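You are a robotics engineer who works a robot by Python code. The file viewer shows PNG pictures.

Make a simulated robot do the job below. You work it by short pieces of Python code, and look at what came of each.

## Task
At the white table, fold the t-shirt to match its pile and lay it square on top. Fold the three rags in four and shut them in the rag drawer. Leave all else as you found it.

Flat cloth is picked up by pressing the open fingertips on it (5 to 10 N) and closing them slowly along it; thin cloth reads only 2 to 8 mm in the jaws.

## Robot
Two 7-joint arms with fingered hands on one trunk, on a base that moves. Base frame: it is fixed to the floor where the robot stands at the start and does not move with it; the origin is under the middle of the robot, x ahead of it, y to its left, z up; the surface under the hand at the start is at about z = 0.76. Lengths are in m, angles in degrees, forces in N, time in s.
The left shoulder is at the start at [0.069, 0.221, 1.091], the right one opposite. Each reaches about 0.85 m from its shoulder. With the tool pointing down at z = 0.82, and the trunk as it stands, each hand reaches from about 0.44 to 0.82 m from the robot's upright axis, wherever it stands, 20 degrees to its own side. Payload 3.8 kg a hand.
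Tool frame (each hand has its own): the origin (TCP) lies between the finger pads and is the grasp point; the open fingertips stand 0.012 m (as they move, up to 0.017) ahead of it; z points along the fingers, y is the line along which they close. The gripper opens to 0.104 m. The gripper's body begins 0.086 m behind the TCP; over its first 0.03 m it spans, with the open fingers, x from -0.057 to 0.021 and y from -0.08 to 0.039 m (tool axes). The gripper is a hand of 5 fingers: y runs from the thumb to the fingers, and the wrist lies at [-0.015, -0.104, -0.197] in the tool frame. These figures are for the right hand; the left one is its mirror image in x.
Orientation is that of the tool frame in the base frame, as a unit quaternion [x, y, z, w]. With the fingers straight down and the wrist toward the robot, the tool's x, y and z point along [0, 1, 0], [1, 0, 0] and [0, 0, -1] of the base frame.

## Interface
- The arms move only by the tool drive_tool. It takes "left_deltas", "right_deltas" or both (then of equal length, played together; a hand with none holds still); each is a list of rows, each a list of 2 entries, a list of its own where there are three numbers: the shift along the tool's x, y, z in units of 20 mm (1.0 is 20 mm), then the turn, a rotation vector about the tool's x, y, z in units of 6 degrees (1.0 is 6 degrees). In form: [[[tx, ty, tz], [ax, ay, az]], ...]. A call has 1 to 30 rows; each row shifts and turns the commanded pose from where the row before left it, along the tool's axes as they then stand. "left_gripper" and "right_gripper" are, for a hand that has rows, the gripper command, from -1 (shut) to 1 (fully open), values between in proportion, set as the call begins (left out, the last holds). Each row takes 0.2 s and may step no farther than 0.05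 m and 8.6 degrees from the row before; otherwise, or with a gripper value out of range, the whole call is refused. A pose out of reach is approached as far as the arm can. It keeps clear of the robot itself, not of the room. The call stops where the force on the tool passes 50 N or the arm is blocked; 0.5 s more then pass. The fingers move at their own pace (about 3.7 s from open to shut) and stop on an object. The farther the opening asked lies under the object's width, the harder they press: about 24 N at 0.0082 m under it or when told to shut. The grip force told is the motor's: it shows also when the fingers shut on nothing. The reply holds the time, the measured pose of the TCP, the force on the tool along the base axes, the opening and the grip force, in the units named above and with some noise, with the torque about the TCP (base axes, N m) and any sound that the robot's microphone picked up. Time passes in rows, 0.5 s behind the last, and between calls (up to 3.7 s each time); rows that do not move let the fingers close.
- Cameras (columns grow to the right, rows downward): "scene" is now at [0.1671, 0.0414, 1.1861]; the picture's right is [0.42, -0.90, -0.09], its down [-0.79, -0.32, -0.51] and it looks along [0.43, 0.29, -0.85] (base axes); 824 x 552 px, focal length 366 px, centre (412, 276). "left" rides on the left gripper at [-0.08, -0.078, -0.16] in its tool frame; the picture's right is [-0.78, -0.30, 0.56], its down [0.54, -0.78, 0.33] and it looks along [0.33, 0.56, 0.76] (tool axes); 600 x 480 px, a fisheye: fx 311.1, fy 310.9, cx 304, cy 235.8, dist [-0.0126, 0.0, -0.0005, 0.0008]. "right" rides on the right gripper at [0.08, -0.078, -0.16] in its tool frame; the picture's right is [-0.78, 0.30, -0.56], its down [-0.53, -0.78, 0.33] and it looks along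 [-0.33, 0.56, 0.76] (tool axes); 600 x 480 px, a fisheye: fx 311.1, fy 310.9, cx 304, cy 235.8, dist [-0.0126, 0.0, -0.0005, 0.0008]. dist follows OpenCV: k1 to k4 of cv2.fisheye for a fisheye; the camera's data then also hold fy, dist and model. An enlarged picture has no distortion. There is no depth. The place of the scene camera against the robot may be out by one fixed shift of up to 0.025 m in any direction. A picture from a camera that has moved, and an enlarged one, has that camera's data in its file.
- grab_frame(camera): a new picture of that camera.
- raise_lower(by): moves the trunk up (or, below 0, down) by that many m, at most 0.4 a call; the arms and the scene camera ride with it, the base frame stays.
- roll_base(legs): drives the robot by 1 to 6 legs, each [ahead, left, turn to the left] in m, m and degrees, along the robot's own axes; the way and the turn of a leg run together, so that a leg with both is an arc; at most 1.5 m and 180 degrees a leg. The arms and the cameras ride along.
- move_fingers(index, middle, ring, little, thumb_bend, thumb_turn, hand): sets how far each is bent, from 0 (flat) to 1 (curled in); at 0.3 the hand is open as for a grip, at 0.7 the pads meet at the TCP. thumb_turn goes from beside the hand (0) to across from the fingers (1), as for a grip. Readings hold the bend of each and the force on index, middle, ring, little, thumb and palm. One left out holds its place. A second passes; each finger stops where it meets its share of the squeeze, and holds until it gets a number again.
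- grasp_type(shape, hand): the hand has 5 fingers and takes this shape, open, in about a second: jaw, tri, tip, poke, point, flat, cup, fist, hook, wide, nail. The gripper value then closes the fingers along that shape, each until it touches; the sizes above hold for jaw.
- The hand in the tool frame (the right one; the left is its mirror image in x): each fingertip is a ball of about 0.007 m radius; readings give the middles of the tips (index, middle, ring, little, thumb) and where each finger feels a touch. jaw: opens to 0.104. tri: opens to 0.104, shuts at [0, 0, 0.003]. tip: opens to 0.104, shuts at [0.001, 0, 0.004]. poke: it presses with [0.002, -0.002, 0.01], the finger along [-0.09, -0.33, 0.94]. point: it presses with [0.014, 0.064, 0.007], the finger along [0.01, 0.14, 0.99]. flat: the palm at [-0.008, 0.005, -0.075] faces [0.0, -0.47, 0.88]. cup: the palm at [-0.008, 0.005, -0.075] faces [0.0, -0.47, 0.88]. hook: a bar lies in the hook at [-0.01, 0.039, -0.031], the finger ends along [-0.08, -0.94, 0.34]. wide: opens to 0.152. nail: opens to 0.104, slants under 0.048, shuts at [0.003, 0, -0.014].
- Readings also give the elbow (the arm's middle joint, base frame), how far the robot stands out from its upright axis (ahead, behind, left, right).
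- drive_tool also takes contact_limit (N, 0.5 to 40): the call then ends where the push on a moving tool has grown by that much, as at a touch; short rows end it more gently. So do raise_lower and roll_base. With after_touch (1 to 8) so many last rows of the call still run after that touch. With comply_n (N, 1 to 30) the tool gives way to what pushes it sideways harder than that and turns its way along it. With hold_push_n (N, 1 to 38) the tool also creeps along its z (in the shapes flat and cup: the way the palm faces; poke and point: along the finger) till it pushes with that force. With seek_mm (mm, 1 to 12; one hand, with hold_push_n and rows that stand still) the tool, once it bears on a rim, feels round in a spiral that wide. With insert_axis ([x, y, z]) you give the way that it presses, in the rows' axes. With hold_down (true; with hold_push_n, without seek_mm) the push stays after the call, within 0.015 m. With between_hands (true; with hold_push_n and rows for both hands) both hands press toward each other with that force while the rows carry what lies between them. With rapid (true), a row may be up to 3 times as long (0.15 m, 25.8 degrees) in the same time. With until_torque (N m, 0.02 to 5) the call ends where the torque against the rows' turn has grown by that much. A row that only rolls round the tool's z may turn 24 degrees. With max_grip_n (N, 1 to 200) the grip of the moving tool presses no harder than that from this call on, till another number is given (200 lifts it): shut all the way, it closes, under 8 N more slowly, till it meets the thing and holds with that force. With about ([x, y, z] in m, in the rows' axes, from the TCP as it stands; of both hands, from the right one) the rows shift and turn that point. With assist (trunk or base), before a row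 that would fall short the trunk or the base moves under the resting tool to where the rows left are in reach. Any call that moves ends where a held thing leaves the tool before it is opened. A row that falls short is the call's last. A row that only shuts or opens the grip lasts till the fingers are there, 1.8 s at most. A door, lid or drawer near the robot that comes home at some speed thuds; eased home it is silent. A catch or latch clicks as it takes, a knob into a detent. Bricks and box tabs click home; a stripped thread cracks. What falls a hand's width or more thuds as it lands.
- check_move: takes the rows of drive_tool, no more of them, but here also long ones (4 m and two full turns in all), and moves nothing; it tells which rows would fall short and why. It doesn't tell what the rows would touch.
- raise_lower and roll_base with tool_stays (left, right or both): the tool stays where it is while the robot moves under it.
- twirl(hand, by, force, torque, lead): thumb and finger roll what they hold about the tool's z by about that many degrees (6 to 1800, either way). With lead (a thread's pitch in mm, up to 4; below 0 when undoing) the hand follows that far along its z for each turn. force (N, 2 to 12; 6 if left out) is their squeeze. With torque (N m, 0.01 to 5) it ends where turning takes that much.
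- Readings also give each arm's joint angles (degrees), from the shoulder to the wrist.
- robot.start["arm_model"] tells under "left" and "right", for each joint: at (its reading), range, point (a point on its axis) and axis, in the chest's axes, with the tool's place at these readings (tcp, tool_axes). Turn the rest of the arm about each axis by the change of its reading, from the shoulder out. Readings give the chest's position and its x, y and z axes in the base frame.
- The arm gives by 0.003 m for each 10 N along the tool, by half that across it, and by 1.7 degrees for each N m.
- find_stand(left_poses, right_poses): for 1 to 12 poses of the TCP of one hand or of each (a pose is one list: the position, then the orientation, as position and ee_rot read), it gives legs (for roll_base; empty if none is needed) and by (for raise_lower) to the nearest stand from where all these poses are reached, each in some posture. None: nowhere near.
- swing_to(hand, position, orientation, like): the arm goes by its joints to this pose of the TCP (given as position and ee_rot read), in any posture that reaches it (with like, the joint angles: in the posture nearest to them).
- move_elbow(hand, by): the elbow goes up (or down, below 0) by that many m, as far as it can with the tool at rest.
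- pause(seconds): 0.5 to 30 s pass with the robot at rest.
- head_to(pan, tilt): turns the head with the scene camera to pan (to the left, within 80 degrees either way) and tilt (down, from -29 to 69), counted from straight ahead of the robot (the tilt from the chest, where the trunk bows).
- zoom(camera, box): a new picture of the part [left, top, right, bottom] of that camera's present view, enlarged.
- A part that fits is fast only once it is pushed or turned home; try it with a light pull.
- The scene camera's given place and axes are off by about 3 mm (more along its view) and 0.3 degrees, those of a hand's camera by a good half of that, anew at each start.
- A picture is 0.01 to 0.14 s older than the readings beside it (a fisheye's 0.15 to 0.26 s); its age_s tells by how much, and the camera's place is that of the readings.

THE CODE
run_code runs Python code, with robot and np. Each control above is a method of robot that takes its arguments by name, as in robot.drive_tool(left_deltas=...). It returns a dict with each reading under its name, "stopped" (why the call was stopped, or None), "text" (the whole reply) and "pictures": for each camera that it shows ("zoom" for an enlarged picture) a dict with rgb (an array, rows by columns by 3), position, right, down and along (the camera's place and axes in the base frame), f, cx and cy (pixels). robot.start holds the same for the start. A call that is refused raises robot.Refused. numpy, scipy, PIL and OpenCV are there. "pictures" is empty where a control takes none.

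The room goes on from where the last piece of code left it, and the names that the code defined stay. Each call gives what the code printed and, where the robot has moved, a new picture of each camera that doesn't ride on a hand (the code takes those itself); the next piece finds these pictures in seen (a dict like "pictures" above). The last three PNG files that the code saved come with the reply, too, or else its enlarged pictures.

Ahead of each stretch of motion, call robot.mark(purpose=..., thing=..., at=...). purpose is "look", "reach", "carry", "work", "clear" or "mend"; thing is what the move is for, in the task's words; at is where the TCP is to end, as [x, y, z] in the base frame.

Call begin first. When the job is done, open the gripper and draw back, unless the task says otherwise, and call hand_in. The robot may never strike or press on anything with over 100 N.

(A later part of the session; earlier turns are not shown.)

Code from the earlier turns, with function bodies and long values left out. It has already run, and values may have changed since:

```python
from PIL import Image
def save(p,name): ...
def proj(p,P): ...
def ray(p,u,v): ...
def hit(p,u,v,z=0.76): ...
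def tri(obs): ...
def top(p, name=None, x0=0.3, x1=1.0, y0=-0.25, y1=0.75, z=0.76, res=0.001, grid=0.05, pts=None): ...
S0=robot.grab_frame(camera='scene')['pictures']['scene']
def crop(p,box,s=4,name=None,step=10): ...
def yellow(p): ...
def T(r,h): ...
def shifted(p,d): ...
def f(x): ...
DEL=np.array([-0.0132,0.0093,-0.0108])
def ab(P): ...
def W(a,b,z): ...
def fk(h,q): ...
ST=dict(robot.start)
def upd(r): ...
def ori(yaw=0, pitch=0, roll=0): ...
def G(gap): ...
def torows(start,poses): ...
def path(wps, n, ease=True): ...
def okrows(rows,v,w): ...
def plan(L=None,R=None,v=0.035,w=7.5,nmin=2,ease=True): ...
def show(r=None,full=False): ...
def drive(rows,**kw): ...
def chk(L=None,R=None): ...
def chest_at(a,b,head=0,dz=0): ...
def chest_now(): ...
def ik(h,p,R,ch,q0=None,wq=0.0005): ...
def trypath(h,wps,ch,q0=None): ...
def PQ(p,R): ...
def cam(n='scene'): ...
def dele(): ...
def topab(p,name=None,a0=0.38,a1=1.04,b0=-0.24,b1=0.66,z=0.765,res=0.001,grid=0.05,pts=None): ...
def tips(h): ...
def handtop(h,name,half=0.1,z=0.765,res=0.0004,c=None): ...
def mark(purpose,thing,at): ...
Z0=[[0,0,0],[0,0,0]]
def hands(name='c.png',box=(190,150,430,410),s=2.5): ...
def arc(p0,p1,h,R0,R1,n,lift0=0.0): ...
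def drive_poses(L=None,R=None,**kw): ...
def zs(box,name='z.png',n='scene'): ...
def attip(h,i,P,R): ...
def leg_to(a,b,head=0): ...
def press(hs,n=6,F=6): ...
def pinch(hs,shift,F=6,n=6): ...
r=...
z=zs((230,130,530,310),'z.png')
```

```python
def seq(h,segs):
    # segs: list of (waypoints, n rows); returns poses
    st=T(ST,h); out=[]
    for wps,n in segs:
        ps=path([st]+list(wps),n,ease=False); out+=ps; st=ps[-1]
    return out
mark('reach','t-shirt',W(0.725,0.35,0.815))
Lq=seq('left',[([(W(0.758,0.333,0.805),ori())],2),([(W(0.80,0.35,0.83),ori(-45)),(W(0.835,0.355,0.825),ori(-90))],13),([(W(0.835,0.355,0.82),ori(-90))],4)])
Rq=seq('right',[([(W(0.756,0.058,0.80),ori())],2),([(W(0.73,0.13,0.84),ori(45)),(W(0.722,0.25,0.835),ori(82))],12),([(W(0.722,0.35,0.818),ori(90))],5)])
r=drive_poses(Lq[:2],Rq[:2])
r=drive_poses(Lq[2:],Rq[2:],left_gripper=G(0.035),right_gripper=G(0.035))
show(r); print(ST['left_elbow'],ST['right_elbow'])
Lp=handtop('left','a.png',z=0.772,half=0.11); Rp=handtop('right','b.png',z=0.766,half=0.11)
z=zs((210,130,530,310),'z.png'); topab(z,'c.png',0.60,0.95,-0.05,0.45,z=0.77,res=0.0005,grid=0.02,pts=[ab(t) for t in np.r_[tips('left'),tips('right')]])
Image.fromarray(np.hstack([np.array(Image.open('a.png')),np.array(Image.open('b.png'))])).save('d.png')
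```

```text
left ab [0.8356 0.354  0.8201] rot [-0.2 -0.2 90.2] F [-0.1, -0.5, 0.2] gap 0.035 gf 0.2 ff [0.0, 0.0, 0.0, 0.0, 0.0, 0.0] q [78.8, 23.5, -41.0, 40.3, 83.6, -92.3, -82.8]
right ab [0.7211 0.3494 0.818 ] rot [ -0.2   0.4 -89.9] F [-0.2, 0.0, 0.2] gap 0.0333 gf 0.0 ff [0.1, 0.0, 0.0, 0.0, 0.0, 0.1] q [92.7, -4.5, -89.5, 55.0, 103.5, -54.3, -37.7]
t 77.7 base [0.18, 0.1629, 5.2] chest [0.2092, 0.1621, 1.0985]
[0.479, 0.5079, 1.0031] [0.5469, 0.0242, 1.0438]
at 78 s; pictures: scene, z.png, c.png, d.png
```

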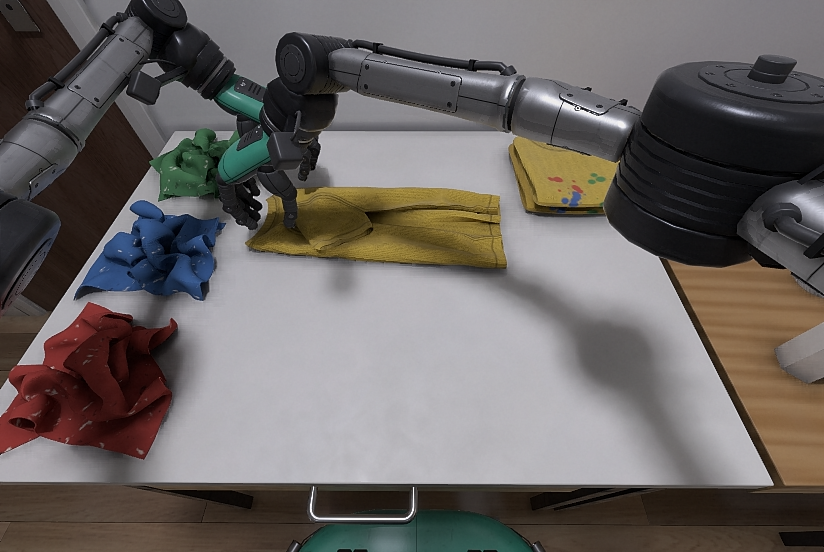

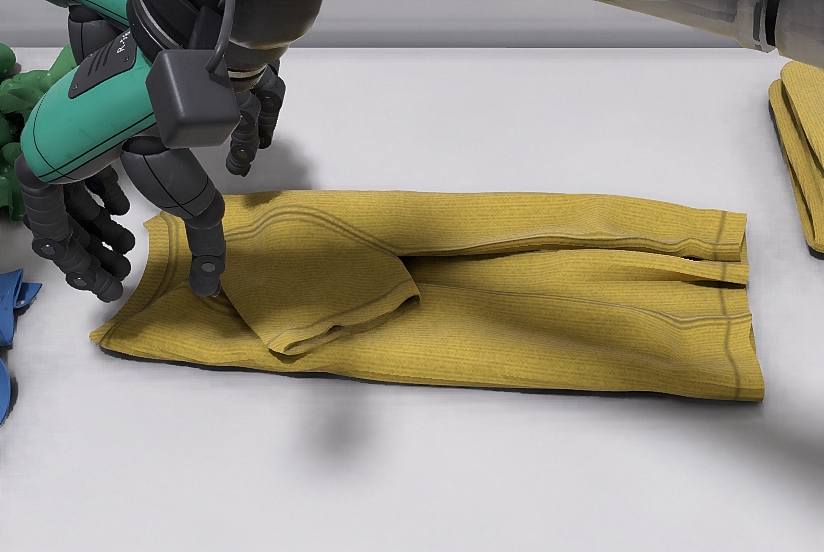

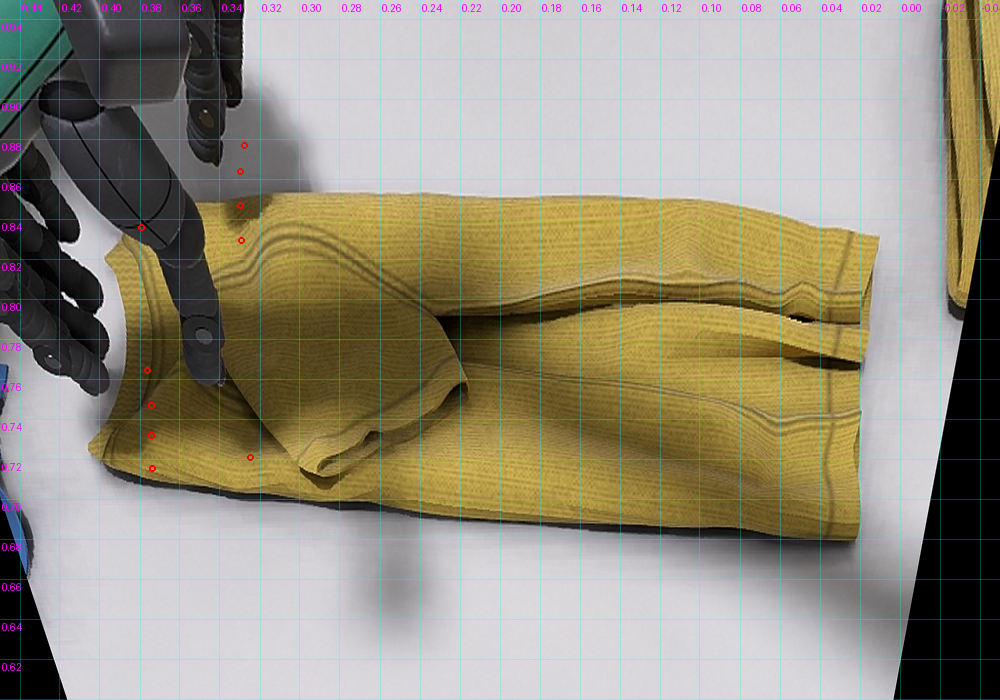

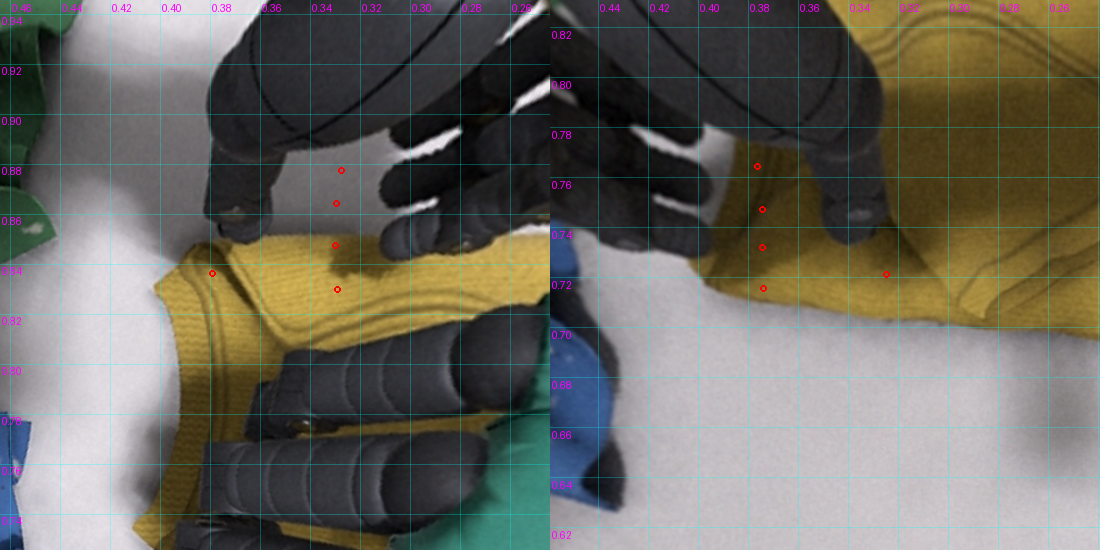

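```python
BASE={}
def tare(hs=('left','right')):
    for h in hs: BASE[h]=(np.array(ST[h+'_force']),np.array(ST[h+'_wrist_torque']))
def cop(h):
    F=np.array(ST[h+'_force'])-BASE[h][0]; M=np.array(ST[h+'_wrist_torque'])-BASE[h][1]
    R=T(ST,h)[1]; F=R.inv().apply(F); M=R.inv().apply(M); z=0.011
    # M = r x F
    y=(M[0]+z*F[1])/F[2]; x=(z*F[0]-M[1])/F[2]
    return np.round([x,y,-F[2]],4)
mark('reach','t-shirt',W(0.727,0.349,0.776))
r=drive(plan(L=[(W(0.828,0.349,0.793),ori(-90,3))],R=[(W(0.727,0.350,0.787),ori(90,0))],v=0.012))
tare()
r=press(('left','right'),n=7,F=7); show(r); print(cop('left'),cop('right'))
```

```text
left ab [0.828  0.3481 0.7807] rot [-2.4 -2.3 90.2] F [0.2, 0.6, 5.8] gap 0.0348 gf 0.2 ff [0.0, 0.0, 0.0, 0.0, 0.0, 0.0] q [74.1, 23.2, -39.3, 39.7, 84.6, -89.1, -86.1]
right ab [0.7276 0.3504 0.774 ] rot [  0.    0.  -89.8] F [0.2, -0.1, 6.3] gap 0.0338 gf 0.0 ff [0.0, 0.1, 0.0, 0.1, 0.0, 0.1] q [87.7, -7.9, -89.3, 47.3, 102.4, -53.0, -43.5]
t 80.5 base [0.18, 0.1629, 5.2] chest [0.2078, 0.1617, 1.0987]
[-6.0000e-04  2.6900e-02  5.6642e+00] [ 1.1e-03 -4.4e-03  6.2e+00]
at 81 s; pictures: scene
```

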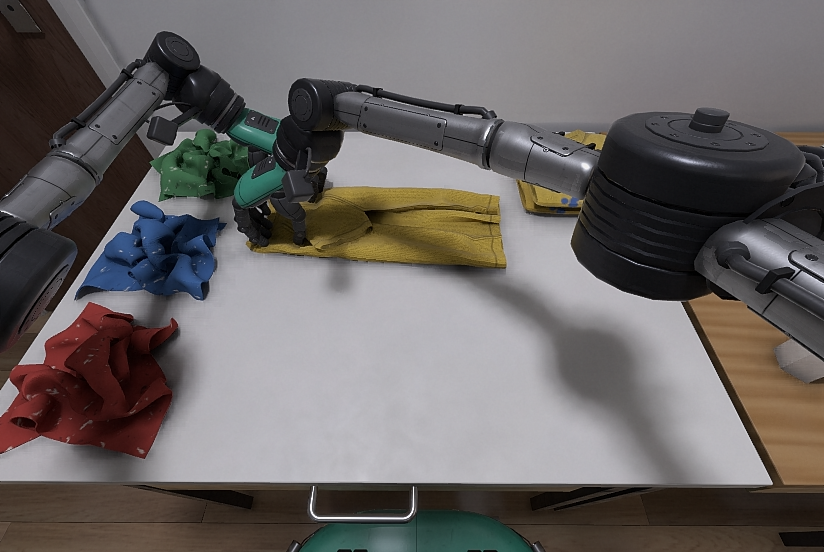

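```python
def balance(h,F=7,tol=0.012,step=2.5,tries=3):
    for k in range(tries):
        c=cop(h); 
        if abs(c[1])<tol: break
        d=step*np.sign(c[1])
        drive({h+'_deltas':[[[0,0,0],[-d/6/2,0,0]]]*2+[Z0]*2},hold_push_n=F); print(h,'tipped',d,cop(h))
balance('left',tol=0.015,step=3,tries=2); show()
```

```text
left tipped 3.0 [ 3.0000e-04 -1.6300e-02  6.0449e+00]
left tipped -3.0 [-2.6000e-03  1.5800e-02  8.3799e+00]
left ab [0.8278 0.3479 0.7808] rot [-2.9 -2.4 90.2] F [0.1, -0.9, 8.6] gap 0.0334 gf 0.1 ff [0.0, 0.0, 0.1, 0.0, 0.0, 0.0] q [73.8, 23.3, -38.9, 40.0, 84.7, -89.0, -86.2]
right ab [0.7271 0.3505 0.773 ] rot [  0.    0.  -89.8] F [-0.3, 0.5, 4.1] gap 0.0338 gf 5.1 ff [0.1, 0.1, 0.0, 0.1, 0.0, 0.0] q [87.6, -7.8, -89.3, 47.4, 102.4, -52.9, -43.5]
t 83.2 base [0.18, 0.1629, 5.2] chest [0.2077, 0.1617, 1.0986]
at 83 s; pictures: scene
```

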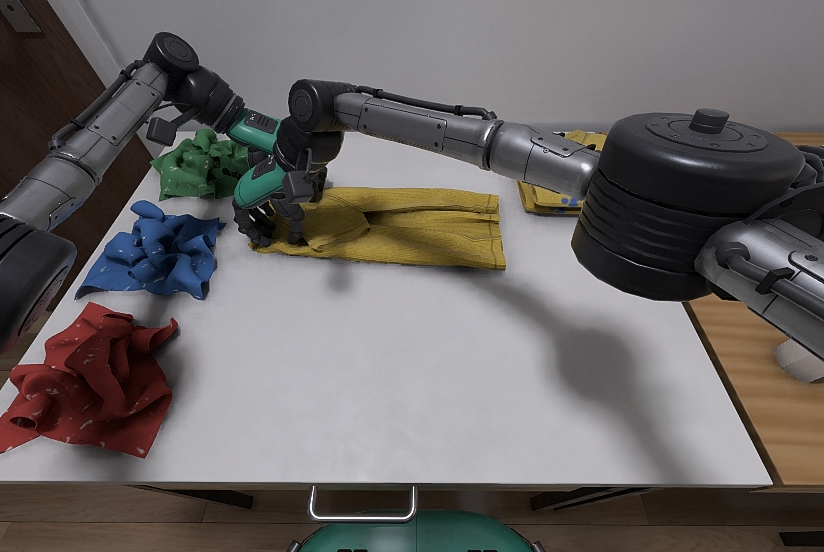

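```python
mark('work','t-shirt',W(0.727,0.337,0.775))
n=6
lrows=[[[0,0.013/0.02/n,0],[-0.8/6 if i==0 else 0,0,0]] for i in range(n)]+[Z0]*3
rrows=[[[0,-0.013/0.02/n,0],[0,0,0]]]*n+[Z0]*3
r=drive(dict(left_deltas=lrows,right_deltas=rrows),hold_push_n=7,left_gripper=-1,right_gripper=-1)
show(r)
Lp,Rp=hands(box=(150,100,500,420),s=1.7)
z=zs((200,140,400,280),'z2.png')
```

```text
left ab [0.8278 0.3348 0.7818] rot [-3.1 -3.  90.1] F [-1.0, -0.2, 7.7] gap 0.0 gf 23.5 ff [0.0, 0.0, 0.0, 0.0, 0.1, 0.1] q [73.7, 22.3, -38.8, 40.4, 84.6, -88.8, -85.1]
right ab [0.7279 0.3386 0.7731] rot [ -0.3   0.3 -89.7] F [1.8, 1.9, 8.0] gap 0.0065 gf 23.8 ff [0.1, 0.0, 0.1, 0.0, 0.1, 0.0] q [87.4, -4.8, -89.2, 51.0, 101.9, -52.6, -42.8]
t 85.7 base [0.1801, 0.1629, 5.2] chest [0.2077, 0.1617, 1.0986]
at 86 s; pictures: scene, c.png, z2.png
```

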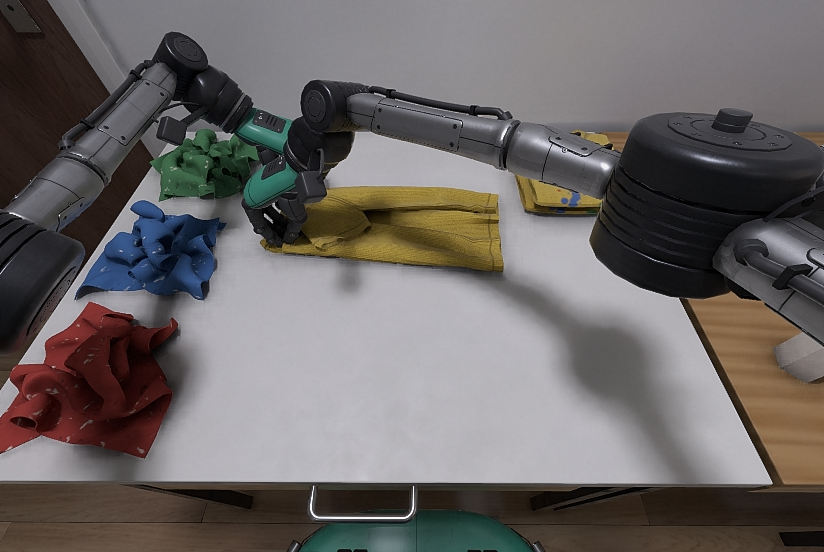

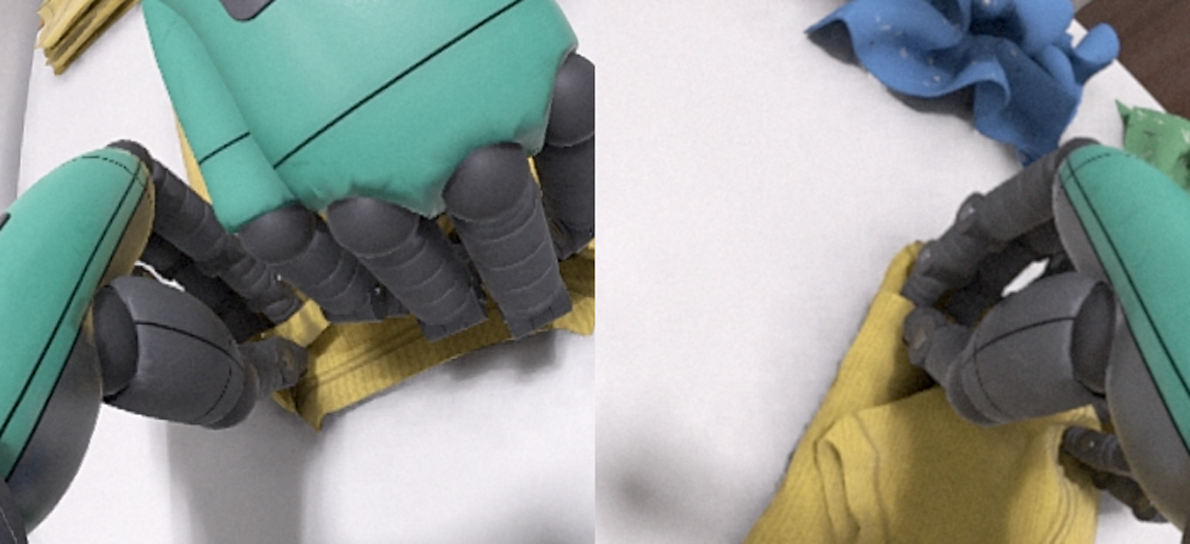

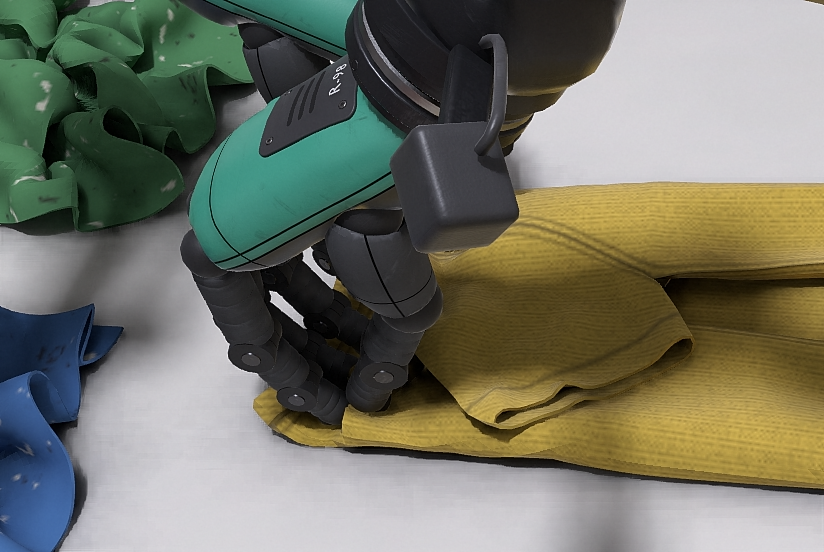

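```python
z=zs((210,130,530,310),'z.png'); topab(z,'a.png',0.60,0.95,-0.05,0.45,z=0.768,res=0.0005,grid=0.02)
pl,Rl=T(ST,'left'); pr,Rr=T(ST,'right')
La=arc(pl,W(0.811,0.092,0.812),0.092,Rl,ori(-93,-8),20); Ra=arc(pr,W(0.711,0.102,0.804),0.092,Rr,ori(87,10),20)
c=chk(La,Ra)
if 'every row' in c['text']:
    mark('work','t-shirt',Ra[-1][0])
    r=drive_poses(La,Ra); show(r)
    Lp,Rp=hands(box=(100,50,550,430),s=1.3)
    z=zs((330,130,560,300),'z.png')
```

```text
every row is in reach
left fingertips at the last pose, as now bent (base frame): [[0.794, 0.159, 0.802], [0.813, 0.159, 0.802], [0.829, 0.165, 0.806], [0.844, 0.161, 0.819], [0.8, 0.173, 0.806]]
right fingertips at the last pose, as now bent (base frame): [[0.695, 0.175, 0.8], [0.711, 0.173, 0.8], [0.727, 0.168, 0.801], [0.743, 0.169, 0.815], [0.699, 0.161, 0.801]]
left ab [0.8116 0.0929 0.8072] rot [ 6.2  6.8 92.5] F [-0.4, -0.5, 0.4] gap 0.0 gf 24.8 ff [0.1, 0.0, 0.1, 0.0, 0.1, 0.0] q [83.8, -3.0, -58.2, 36.3, 78.3, -78.8, -61.7]
right ab [0.712  0.1007 0.8016] rot [ -7.3   7.2 -87.2] F [0.2, 0.5, 0.5] gap 0.0057 gf 25.0 ff [0.1, 0.1, 0.0, 0.0, 0.0, 0.1] q [81.3, 43.6, -81.0, 91.7, 110.9, -52.2, -53.6]
t 90.5 base [0.18, 0.1629, 5.2] chest [0.2082, 0.1624, 1.1001]
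at 91 s; pictures: scene, a.png, c.png, z.png
```

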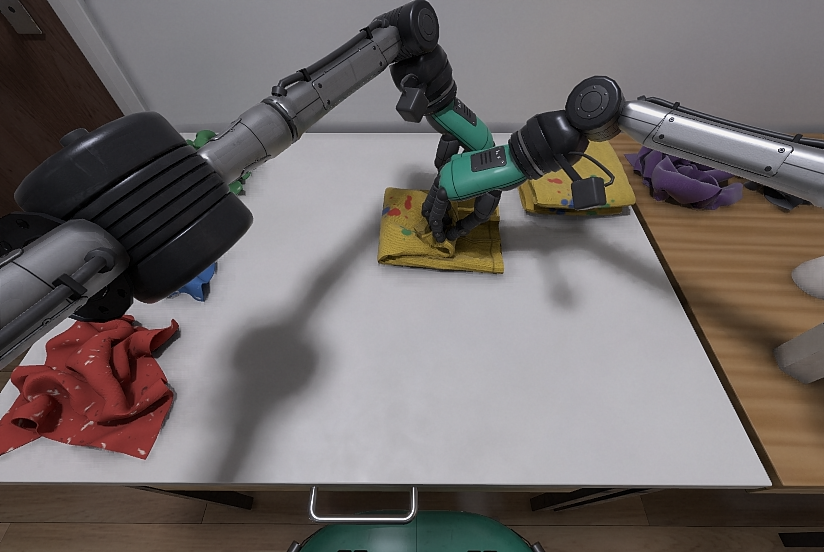

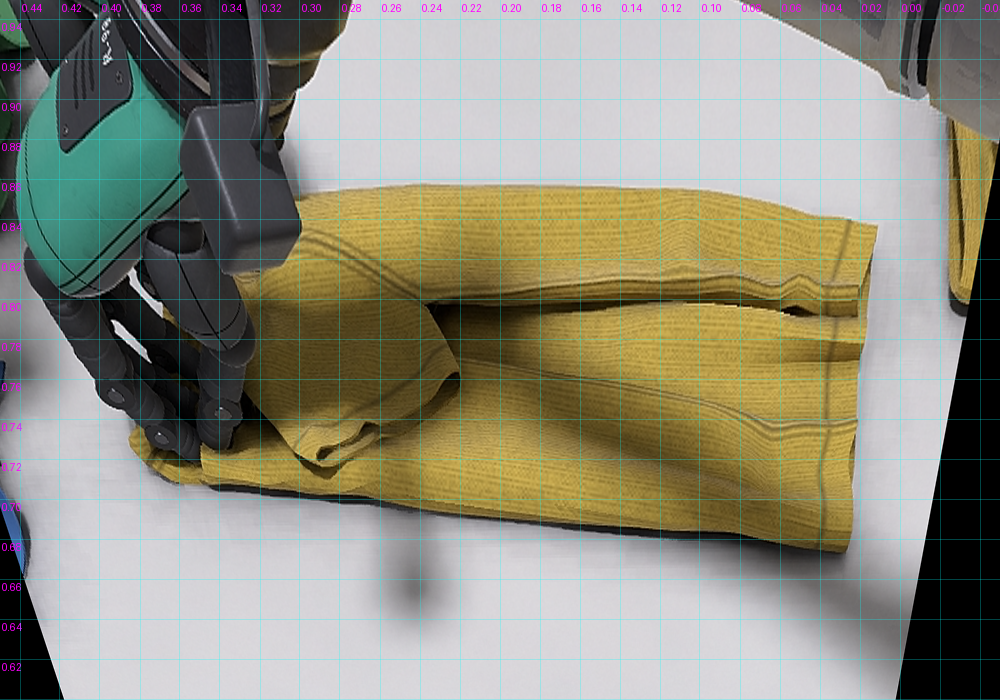

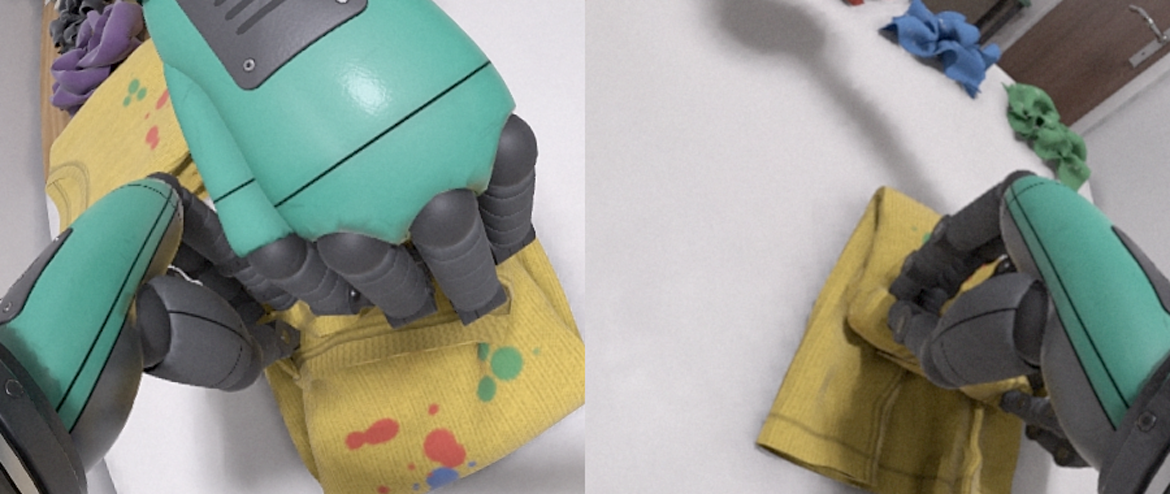

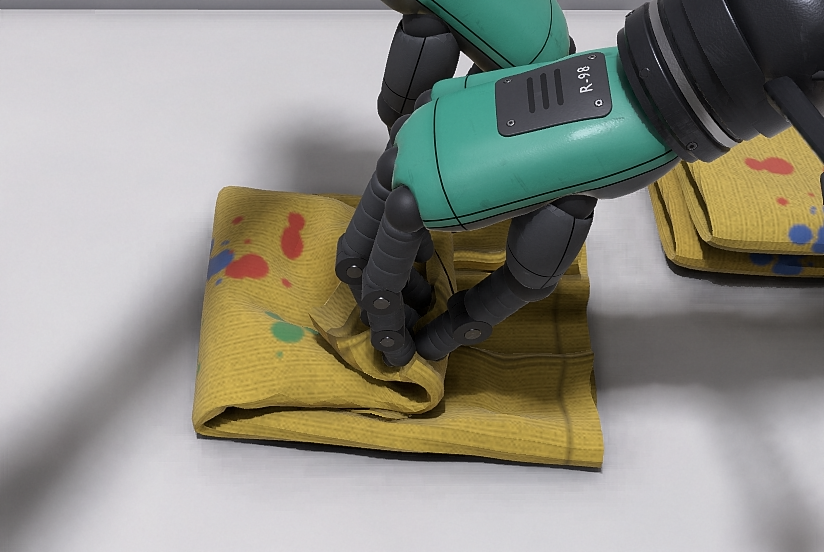

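```python
mark('work','t-shirt',W(0.711,0.088,0.803))
r=drive(plan(L=[(W(0.810,0.080,0.808),ori(-93,-6))],R=[(W(0.710,0.088,0.802),ori(87,8))],nmin=3))
mark('clear','t-shirt',W(0.71,0.07,0.81))
r=drive(plan(L=[(W(0.810,0.062,0.818),ori(-93,8))],R=[(W(0.710,0.070,0.811),ori(87,-4))],nmin=9,ease=False),left_gripper=G(0.055),right_gripper=G(0.055))
show(r)
Lp,Rp=hands(box=(100,50,550,430),s=1.3)
z=zs((330,130,560,300),'z.png')
print([np.round(ab(t),3) for t in tips('left')],[np.round(ab(t),3) for t in tips('right')])
```

```text
left ab [0.8108 0.0625 0.819 ] rot [-6.2 -6.2 93.1] F [0.0, -0.3, -0.2] gap 0.0547 gf 0.0 ff [0.1, 0.0, 0.0, 0.0, 0.0, 0.0] q [82.1, 0.6, -59.3, 38.7, 94.8, -71.8, -67.7]
right ab [0.7107 0.0702 0.8111] rot [  3.3  -3.3 -86.9] F [-0.3, 0.5, 0.2] gap 0.0538 gf 0.0 ff [0.1, 0.0, 0.0, 0.0, 0.0, 0.1] q [88.9, 43.2, -85.1, 93.8, 101.6, -60.7, -42.5]
t 94.0 base [0.18, 0.1629, 5.2] chest [0.2088, 0.1623, 1.099]
[array([0.803, 0.028, 0.82 ]), array([0.82 , 0.027, 0.82 ]), array([0.837, 0.026, 0.824]), array([0.851, 0.025, 0.836]), array([0.812, 0.098, 0.811])] [array([0.707, 0.105, 0.804]), array([0.724, 0.104, 0.805]), array([0.74 , 0.104, 0.807]), array([0.756, 0.106, 0.82 ]), array([0.709, 0.034, 0.811])]
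at 94 s; pictures: scene, c.png, z.png
```

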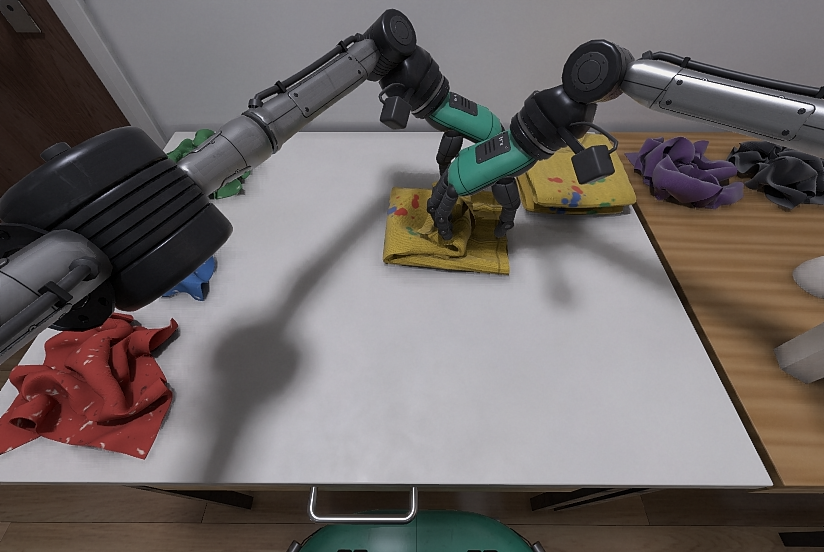

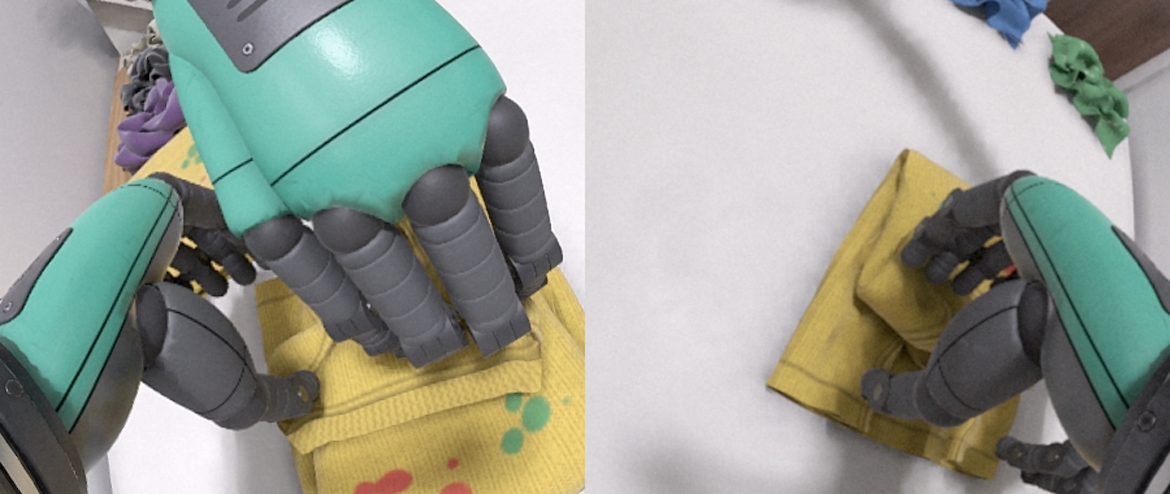

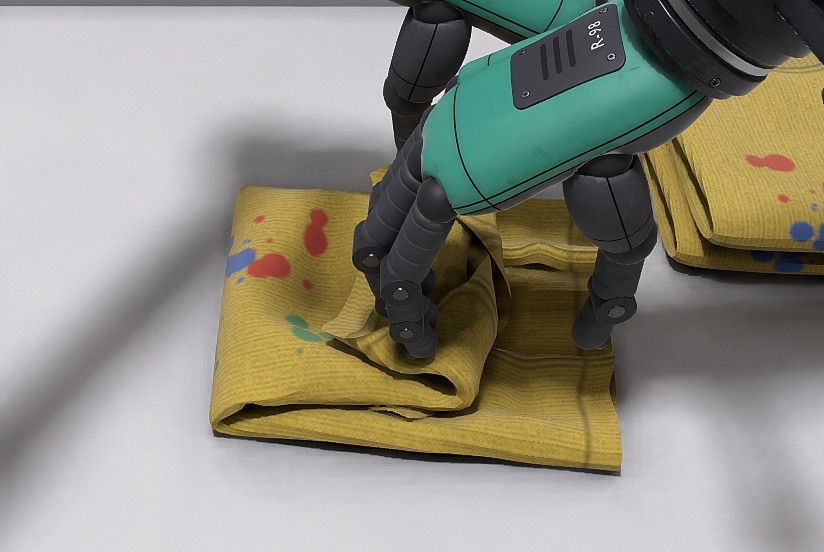

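```python
mark('reach','t-shirt',W(0.728,0.118,0.825))
r=drive(plan(L=[(W(0.814,0.072,0.838),ori(-92,5)),(W(0.826,0.135,0.84),ori(-90,0)),(W(0.828,0.165,0.815),ori(-90,0))],R=[(W(0.712,0.076,0.83),ori(88,-4)),(W(0.722,0.10,0.835),ori(90,-5)),(W(0.727,0.118,0.828),ori(90,-5))],v=0.015),left_gripper=G(0.02))
show(r)
Lp,Rp=hands(box=(100,50,550,430),s=1.3)
z=zs((330,130,560,300),'z.png')
print([np.round(ab(t),3) for t in tips('left')],[np.round(ab(t),3) for t in tips('right')])
topab(z,'a.png',0.62,0.90,-0.05,0.26,z=0.785,res=0.0004,grid=0.02,pts=[ab(t) for t in np.r_[tips('left'),tips('right')]])
```

```text
left ab [0.8277 0.1655 0.814 ] rot [-0.2 -0.4 90.1] F [-0.2, -0.5, -0.1] gap 0.0205 gf 0.1 ff [0.0, 0.1, 0.0, 0.0, 0.0, 0.0] q [82.0, 11.0, -59.0, 44.4, 91.1, -77.3, -66.1]
right ab [0.7265 0.1175 0.8287] rot [  4.   -4.  -89.9] F [0.0, 0.0, 0.2] gap 0.0538 gf 0.0 ff [0.0, 0.0, 0.0, 0.1, 0.0, 0.1] q [91.4, 33.2, -84.9, 85.8, 102.3, -63.8, -42.5]
t 97.0 base [0.18, 0.1629, 5.2] chest [0.2085, 0.162, 1.0996]
[array([0.822, 0.148, 0.81 ]), array([0.839, 0.148, 0.81 ]), array([0.856, 0.147, 0.814]), array([0.87 , 0.147, 0.826]), array([0.828, 0.183, 0.811])] [array([0.721, 0.152, 0.821]), array([0.738, 0.152, 0.822]), array([0.754, 0.153, 0.824]), array([0.77 , 0.156, 0.837]), array([0.726, 0.081, 0.829])]
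at 97 s; pictures: scene, c.png, z.png, a.png
```

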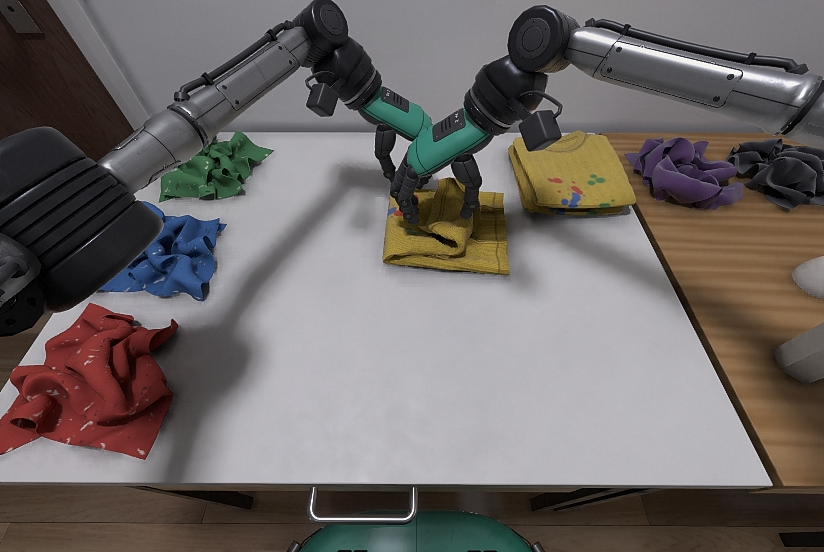

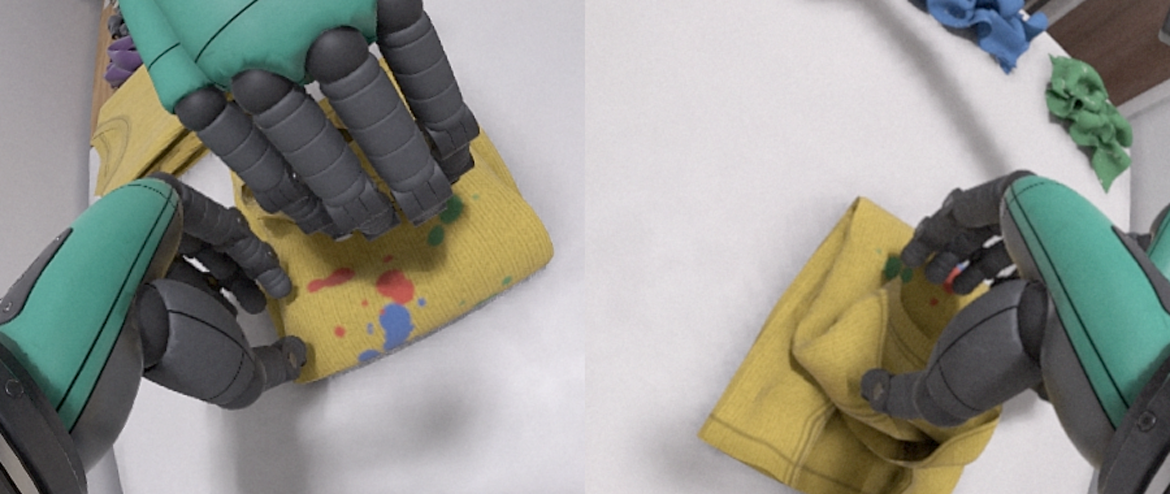

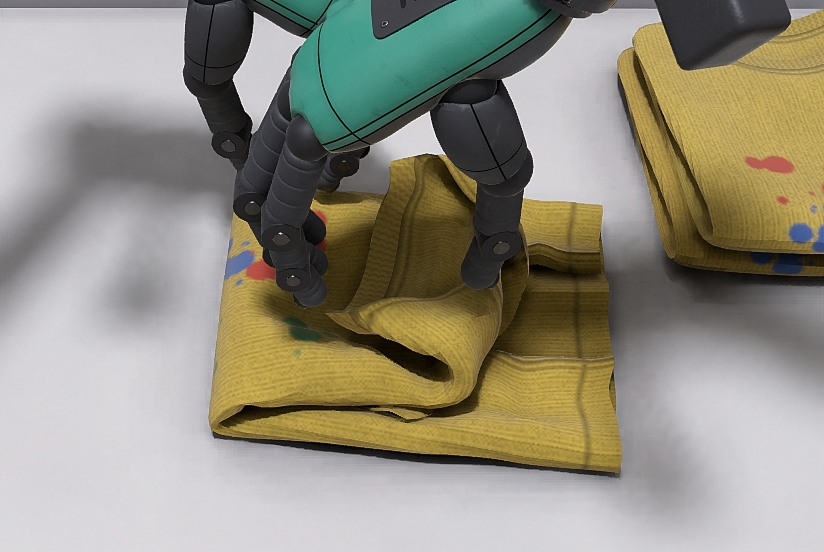

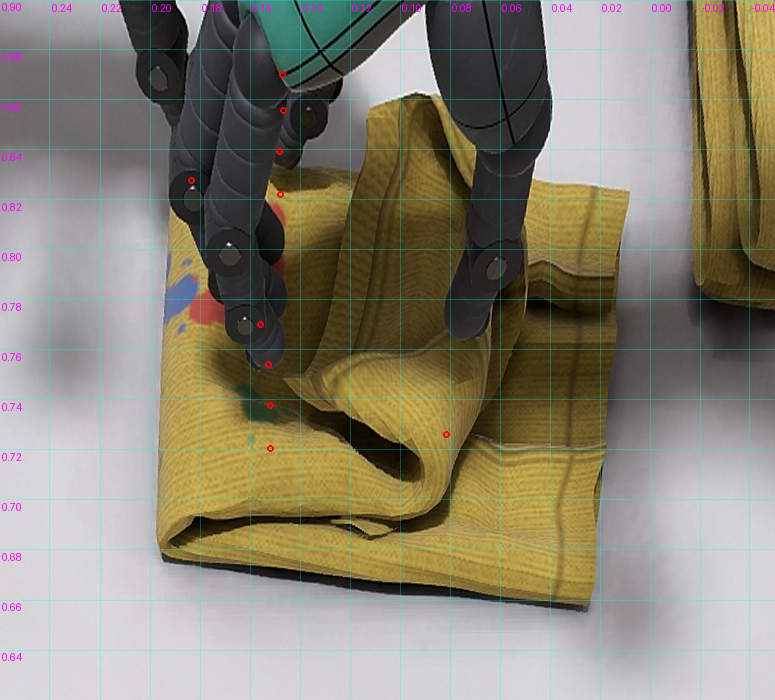

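```python
mark('work','t-shirt',W(0.821,0.166,0.785))
r=drive(plan(L=[(W(0.821,0.166,0.797),ori(-90))],R=[(W(0.722,0.114,0.832),ori(90,-14))],nmin=5),right_gripper=G(0.085))
r=press(('left',),n=6,F=4); show(r)
Rw=[attip('right',1,W(0.733,0.166,0.806),ori(90,-14)),attip('right',1,W(0.733,0.155,0.796),ori(90,-14)),attip('right',1,W(0.735,0.11,0.797),ori(90,-14)),attip('right',1,W(0.748,0.07,0.802),ori(90,-14)),attip('right',1,W(0.750,0.035,0.798),ori(90,-14)),attip('right',1,W(0.745,0.0,0.793),ori(90,-14)),attip('right',1,W(0.735,-0.012,0.83),ori(90,-10))]
c=chk(None,Rw)
mark('work','t-shirt',Rw[-1][0])
r=drive(plan(R=Rw,v=0.014)); show(r)
Lp,Rp=hands(box=(100,50,550,430),s=1.3)
z=zs((330,130,560,300),'z.png')
topab(z,'a.png',0.62,0.90,-0.05,0.26,z=0.78,res=0.0004,grid=0.02)
```

```text
left ab [0.8208 0.1652 0.7871] rot [ 0.3 -0.1 89.7] F [0.0, -0.2, 3.4] gap 0.0192 gf 0.1 ff [0.1, 0.1, 0.0, 0.0, 0.0, 0.0] q [80.1, 12.3, -61.9, 46.6, 92.1, -74.2, -65.7]
right ab [0.7218 0.1138 0.8317] rot [ 11.  -10.8 -89.4] F [-0.2, 0.0, -0.2] gap 0.0857 gf 0.1 ff [0.0, 0.0, 0.0, 0.1, 0.0, 0.0] q [96.7, 29.8, -89.7, 85.5, 99.3, -68.4, -36.7]
t 101.9 base [0.18, 0.1629, 5.2] chest [0.2086, 0.1622, 1.0984]
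every row is in reach
right fingertips at the last pose, as now bent (base frame): [[0.717, 0.05, 0.831], [0.734, 0.053, 0.83], [0.75, 0.055, 0.833], [0.765, 0.059, 0.849], [0.732, -0.046, 0.849]]
left ab [0.821  0.1652 0.7869] rot [ 0.5 -0.1 89.7] F [0.4, -0.5, 2.9] gap 0.0144 gf 0.0 ff [0.1, 0.0, 0.0, 0.0, 0.1, 0.0] q [80.0, 12.2, -61.9, 46.3, 92.2, -74.2, -65.9]
right ab [ 0.7253 -0.0599  0.8421] rot [  7.8  -8.1 -90.2] F [-0.5, 0.1, 0.0] gap 0.0857 gf 0.0 ff [0.1, 0.0, 0.1, 0.1, 0.1, 0.0] q [93.7, 54.0, -84.8, 89.7, 107.8, -73.3, -58.4]
t 106.7 base [0.18, 0.1629, 5.2] chest [0.2088, 0.1622, 1.0991]
at 107 s; pictures: scene, c.png, z.png, a.png
```

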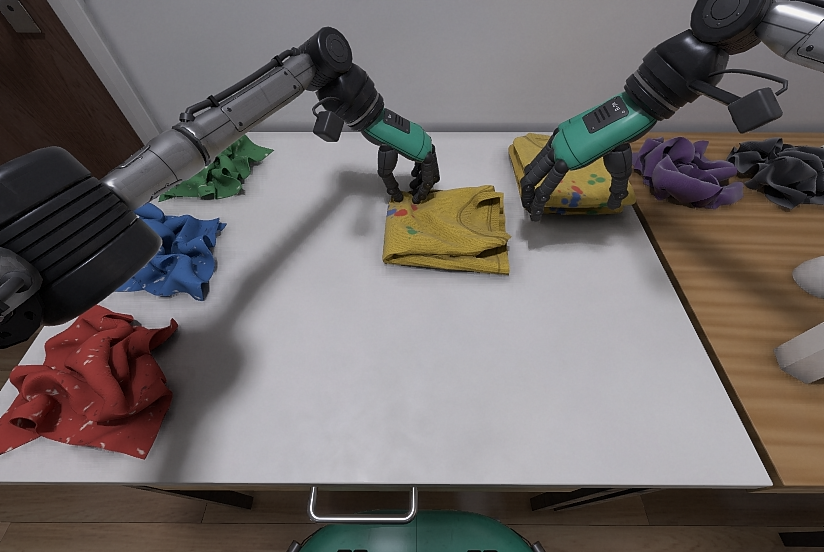

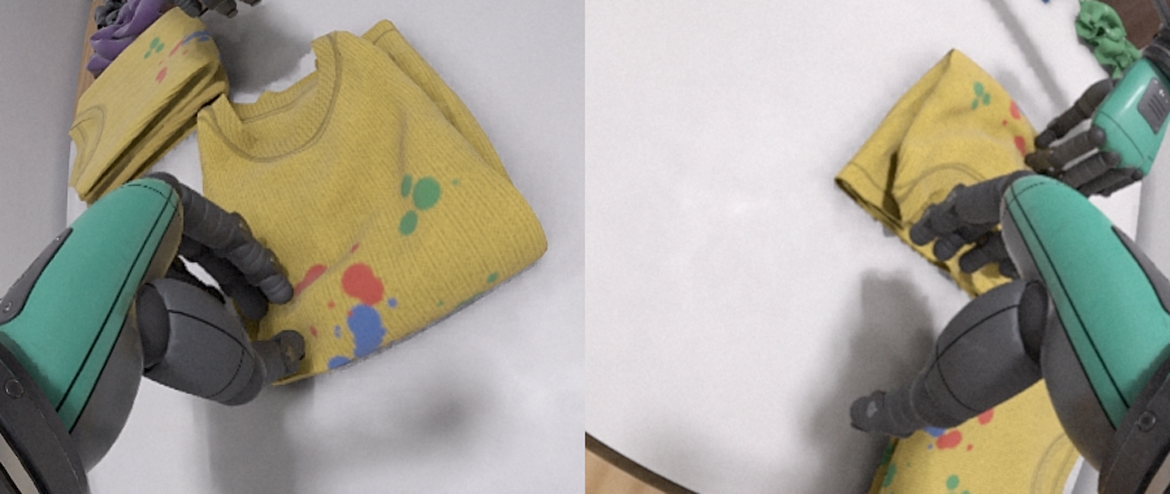

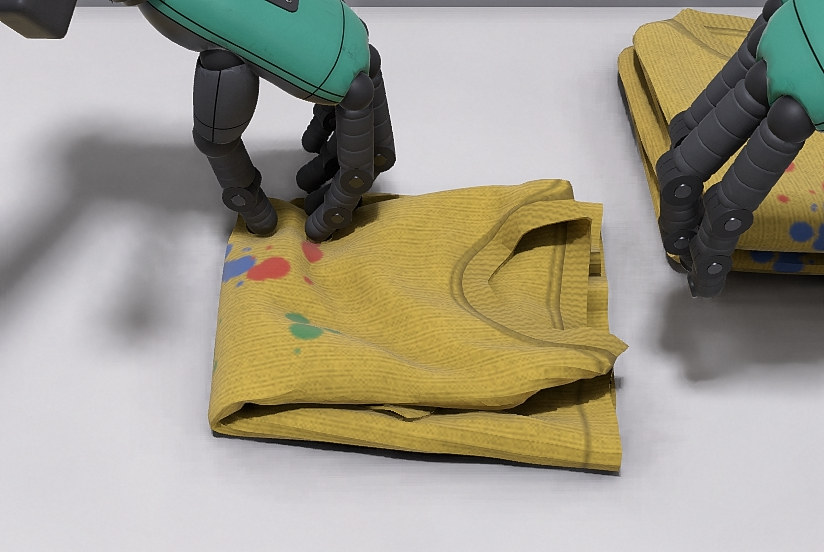

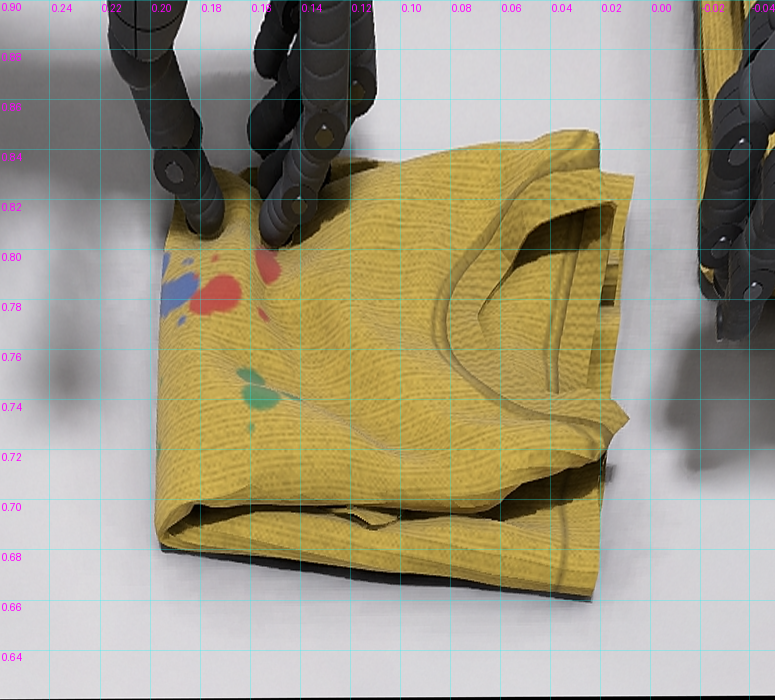

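```python
z=zs((600,100,824,420),'z.png')
print(ab(hit(shifted(S0,DEL),802,259,0.76)),ab(hit(cam(),778,355,0.76)),ab(hit(cam(),792,275,0.76)))
print(tri([(shifted(S0,DEL),802,259),(cam(),792,275)]))
wp=[(W(0.767,0.17,0.79),ori(-94,17)),(W(0.767,0.16,0.79),ori(-94,30)),(W(0.767,0.06,0.97),ori(-94,30)),(W(0.80,0.0,1.0),ori(-45,35)),(W(0.95,-0.113,1.0),ori(0,35)),(W(0.88,-0.113,0.87),ori(0,35)),(W(0.813,-0.113,0.82),ori(0,30)),(W(0.75,-0.113,0.84),ori(0,25))]
for st in [(0.195,0.146,0),(0.195,0.146,-15),(0.165,0.02,0),(0.17,0.06,-8)]:
    print(st,trypath('left',wp,chest_at(*st),ST['left_joint angles']))
```

```text
[ 0.54490236 -0.29274321  0.76      ] [ 0.55496528 -0.29766278  0.76      ] [ 0.67827696 -0.38980614  0.76      ]
(array([ 0.66018076, -0.29570996,  0.74023844]), array([0.0522, 0.0522]))
(0.195, 0.146, 0) [(0, [66, 25, -53, 67, 103, -71, -71]), (0, [61, 23, -46, 62, 112, -72, -81]), (0, [78, 15, -48, 69, 108, -70, -56]), (0, [60, 1, -38, 96, 28, -58, 8]), (55, [102, -21, -90, 37, 18, -50, 82]), (33, [86, -21, -90, 45, 1, -60, 91]), (19, [79, -21, -90, 52, 0, -69, 91]), (7, [81, -21, -90, 63, 7, -82, 89])]
(0.195, 0.146, -15) [(0, [54, 51, -46, 86, 110, -63, -67]), (0, [47, 48, -39, 81, 121, -63, -79]), (0, [69, 41, -44, 89, 112, -63, -49]), (0, [54, 21, -31, 111, 28, -62, 17]), (0, [93, -19, -53, 28, -13, -61, 68]), (0, [72, -10, -63, 53, -22, -72, 78]), (0, [64, -8, -65, 65, -22, -80, 79]), (0, [61, -7, -65, 78, -19, -92, 74])]
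(0.165, 0.02, 0) [(0, [69, 30, -48, 52, 108, -84, -85]), (0, [67, 27, -43, 43, 116, -87, -94]), (0, [78, 25, -43, 63, 115, -82, -65]), (0, [58, 17, -29, 100, 47, -57, -3]), (0, [97, -21, -69, 25, 7, -50, 66]), (0, [80, -7, -78, 57, -6, -63, 81]), (0, [73, -2, -81, 71, -6, -72, 83]), (0, [72, 2, -79, 87, -1, -85, 79])]
(0.17, 0.06, -8) [(0, [61, 43, -45, 69, 111, -76, -78]), (0, [56, 40, -40, 62, 120, -78, -87]), (0, [73, 36, -42, 76, 116, -75, -59]), (0, [54, 22, -27, 107, 41, -59, 5]), (0, [88, -15, -50, 38, -12, -59, 61]), (0, [68, -6, -59, 61, -22, -66, 72]), (0, [60, -3, -62, 74, -22, -75, 72]), (0, [56, -1, -62, 87, -19, -87, 67])]
at 107 s; pictures: z.png
```

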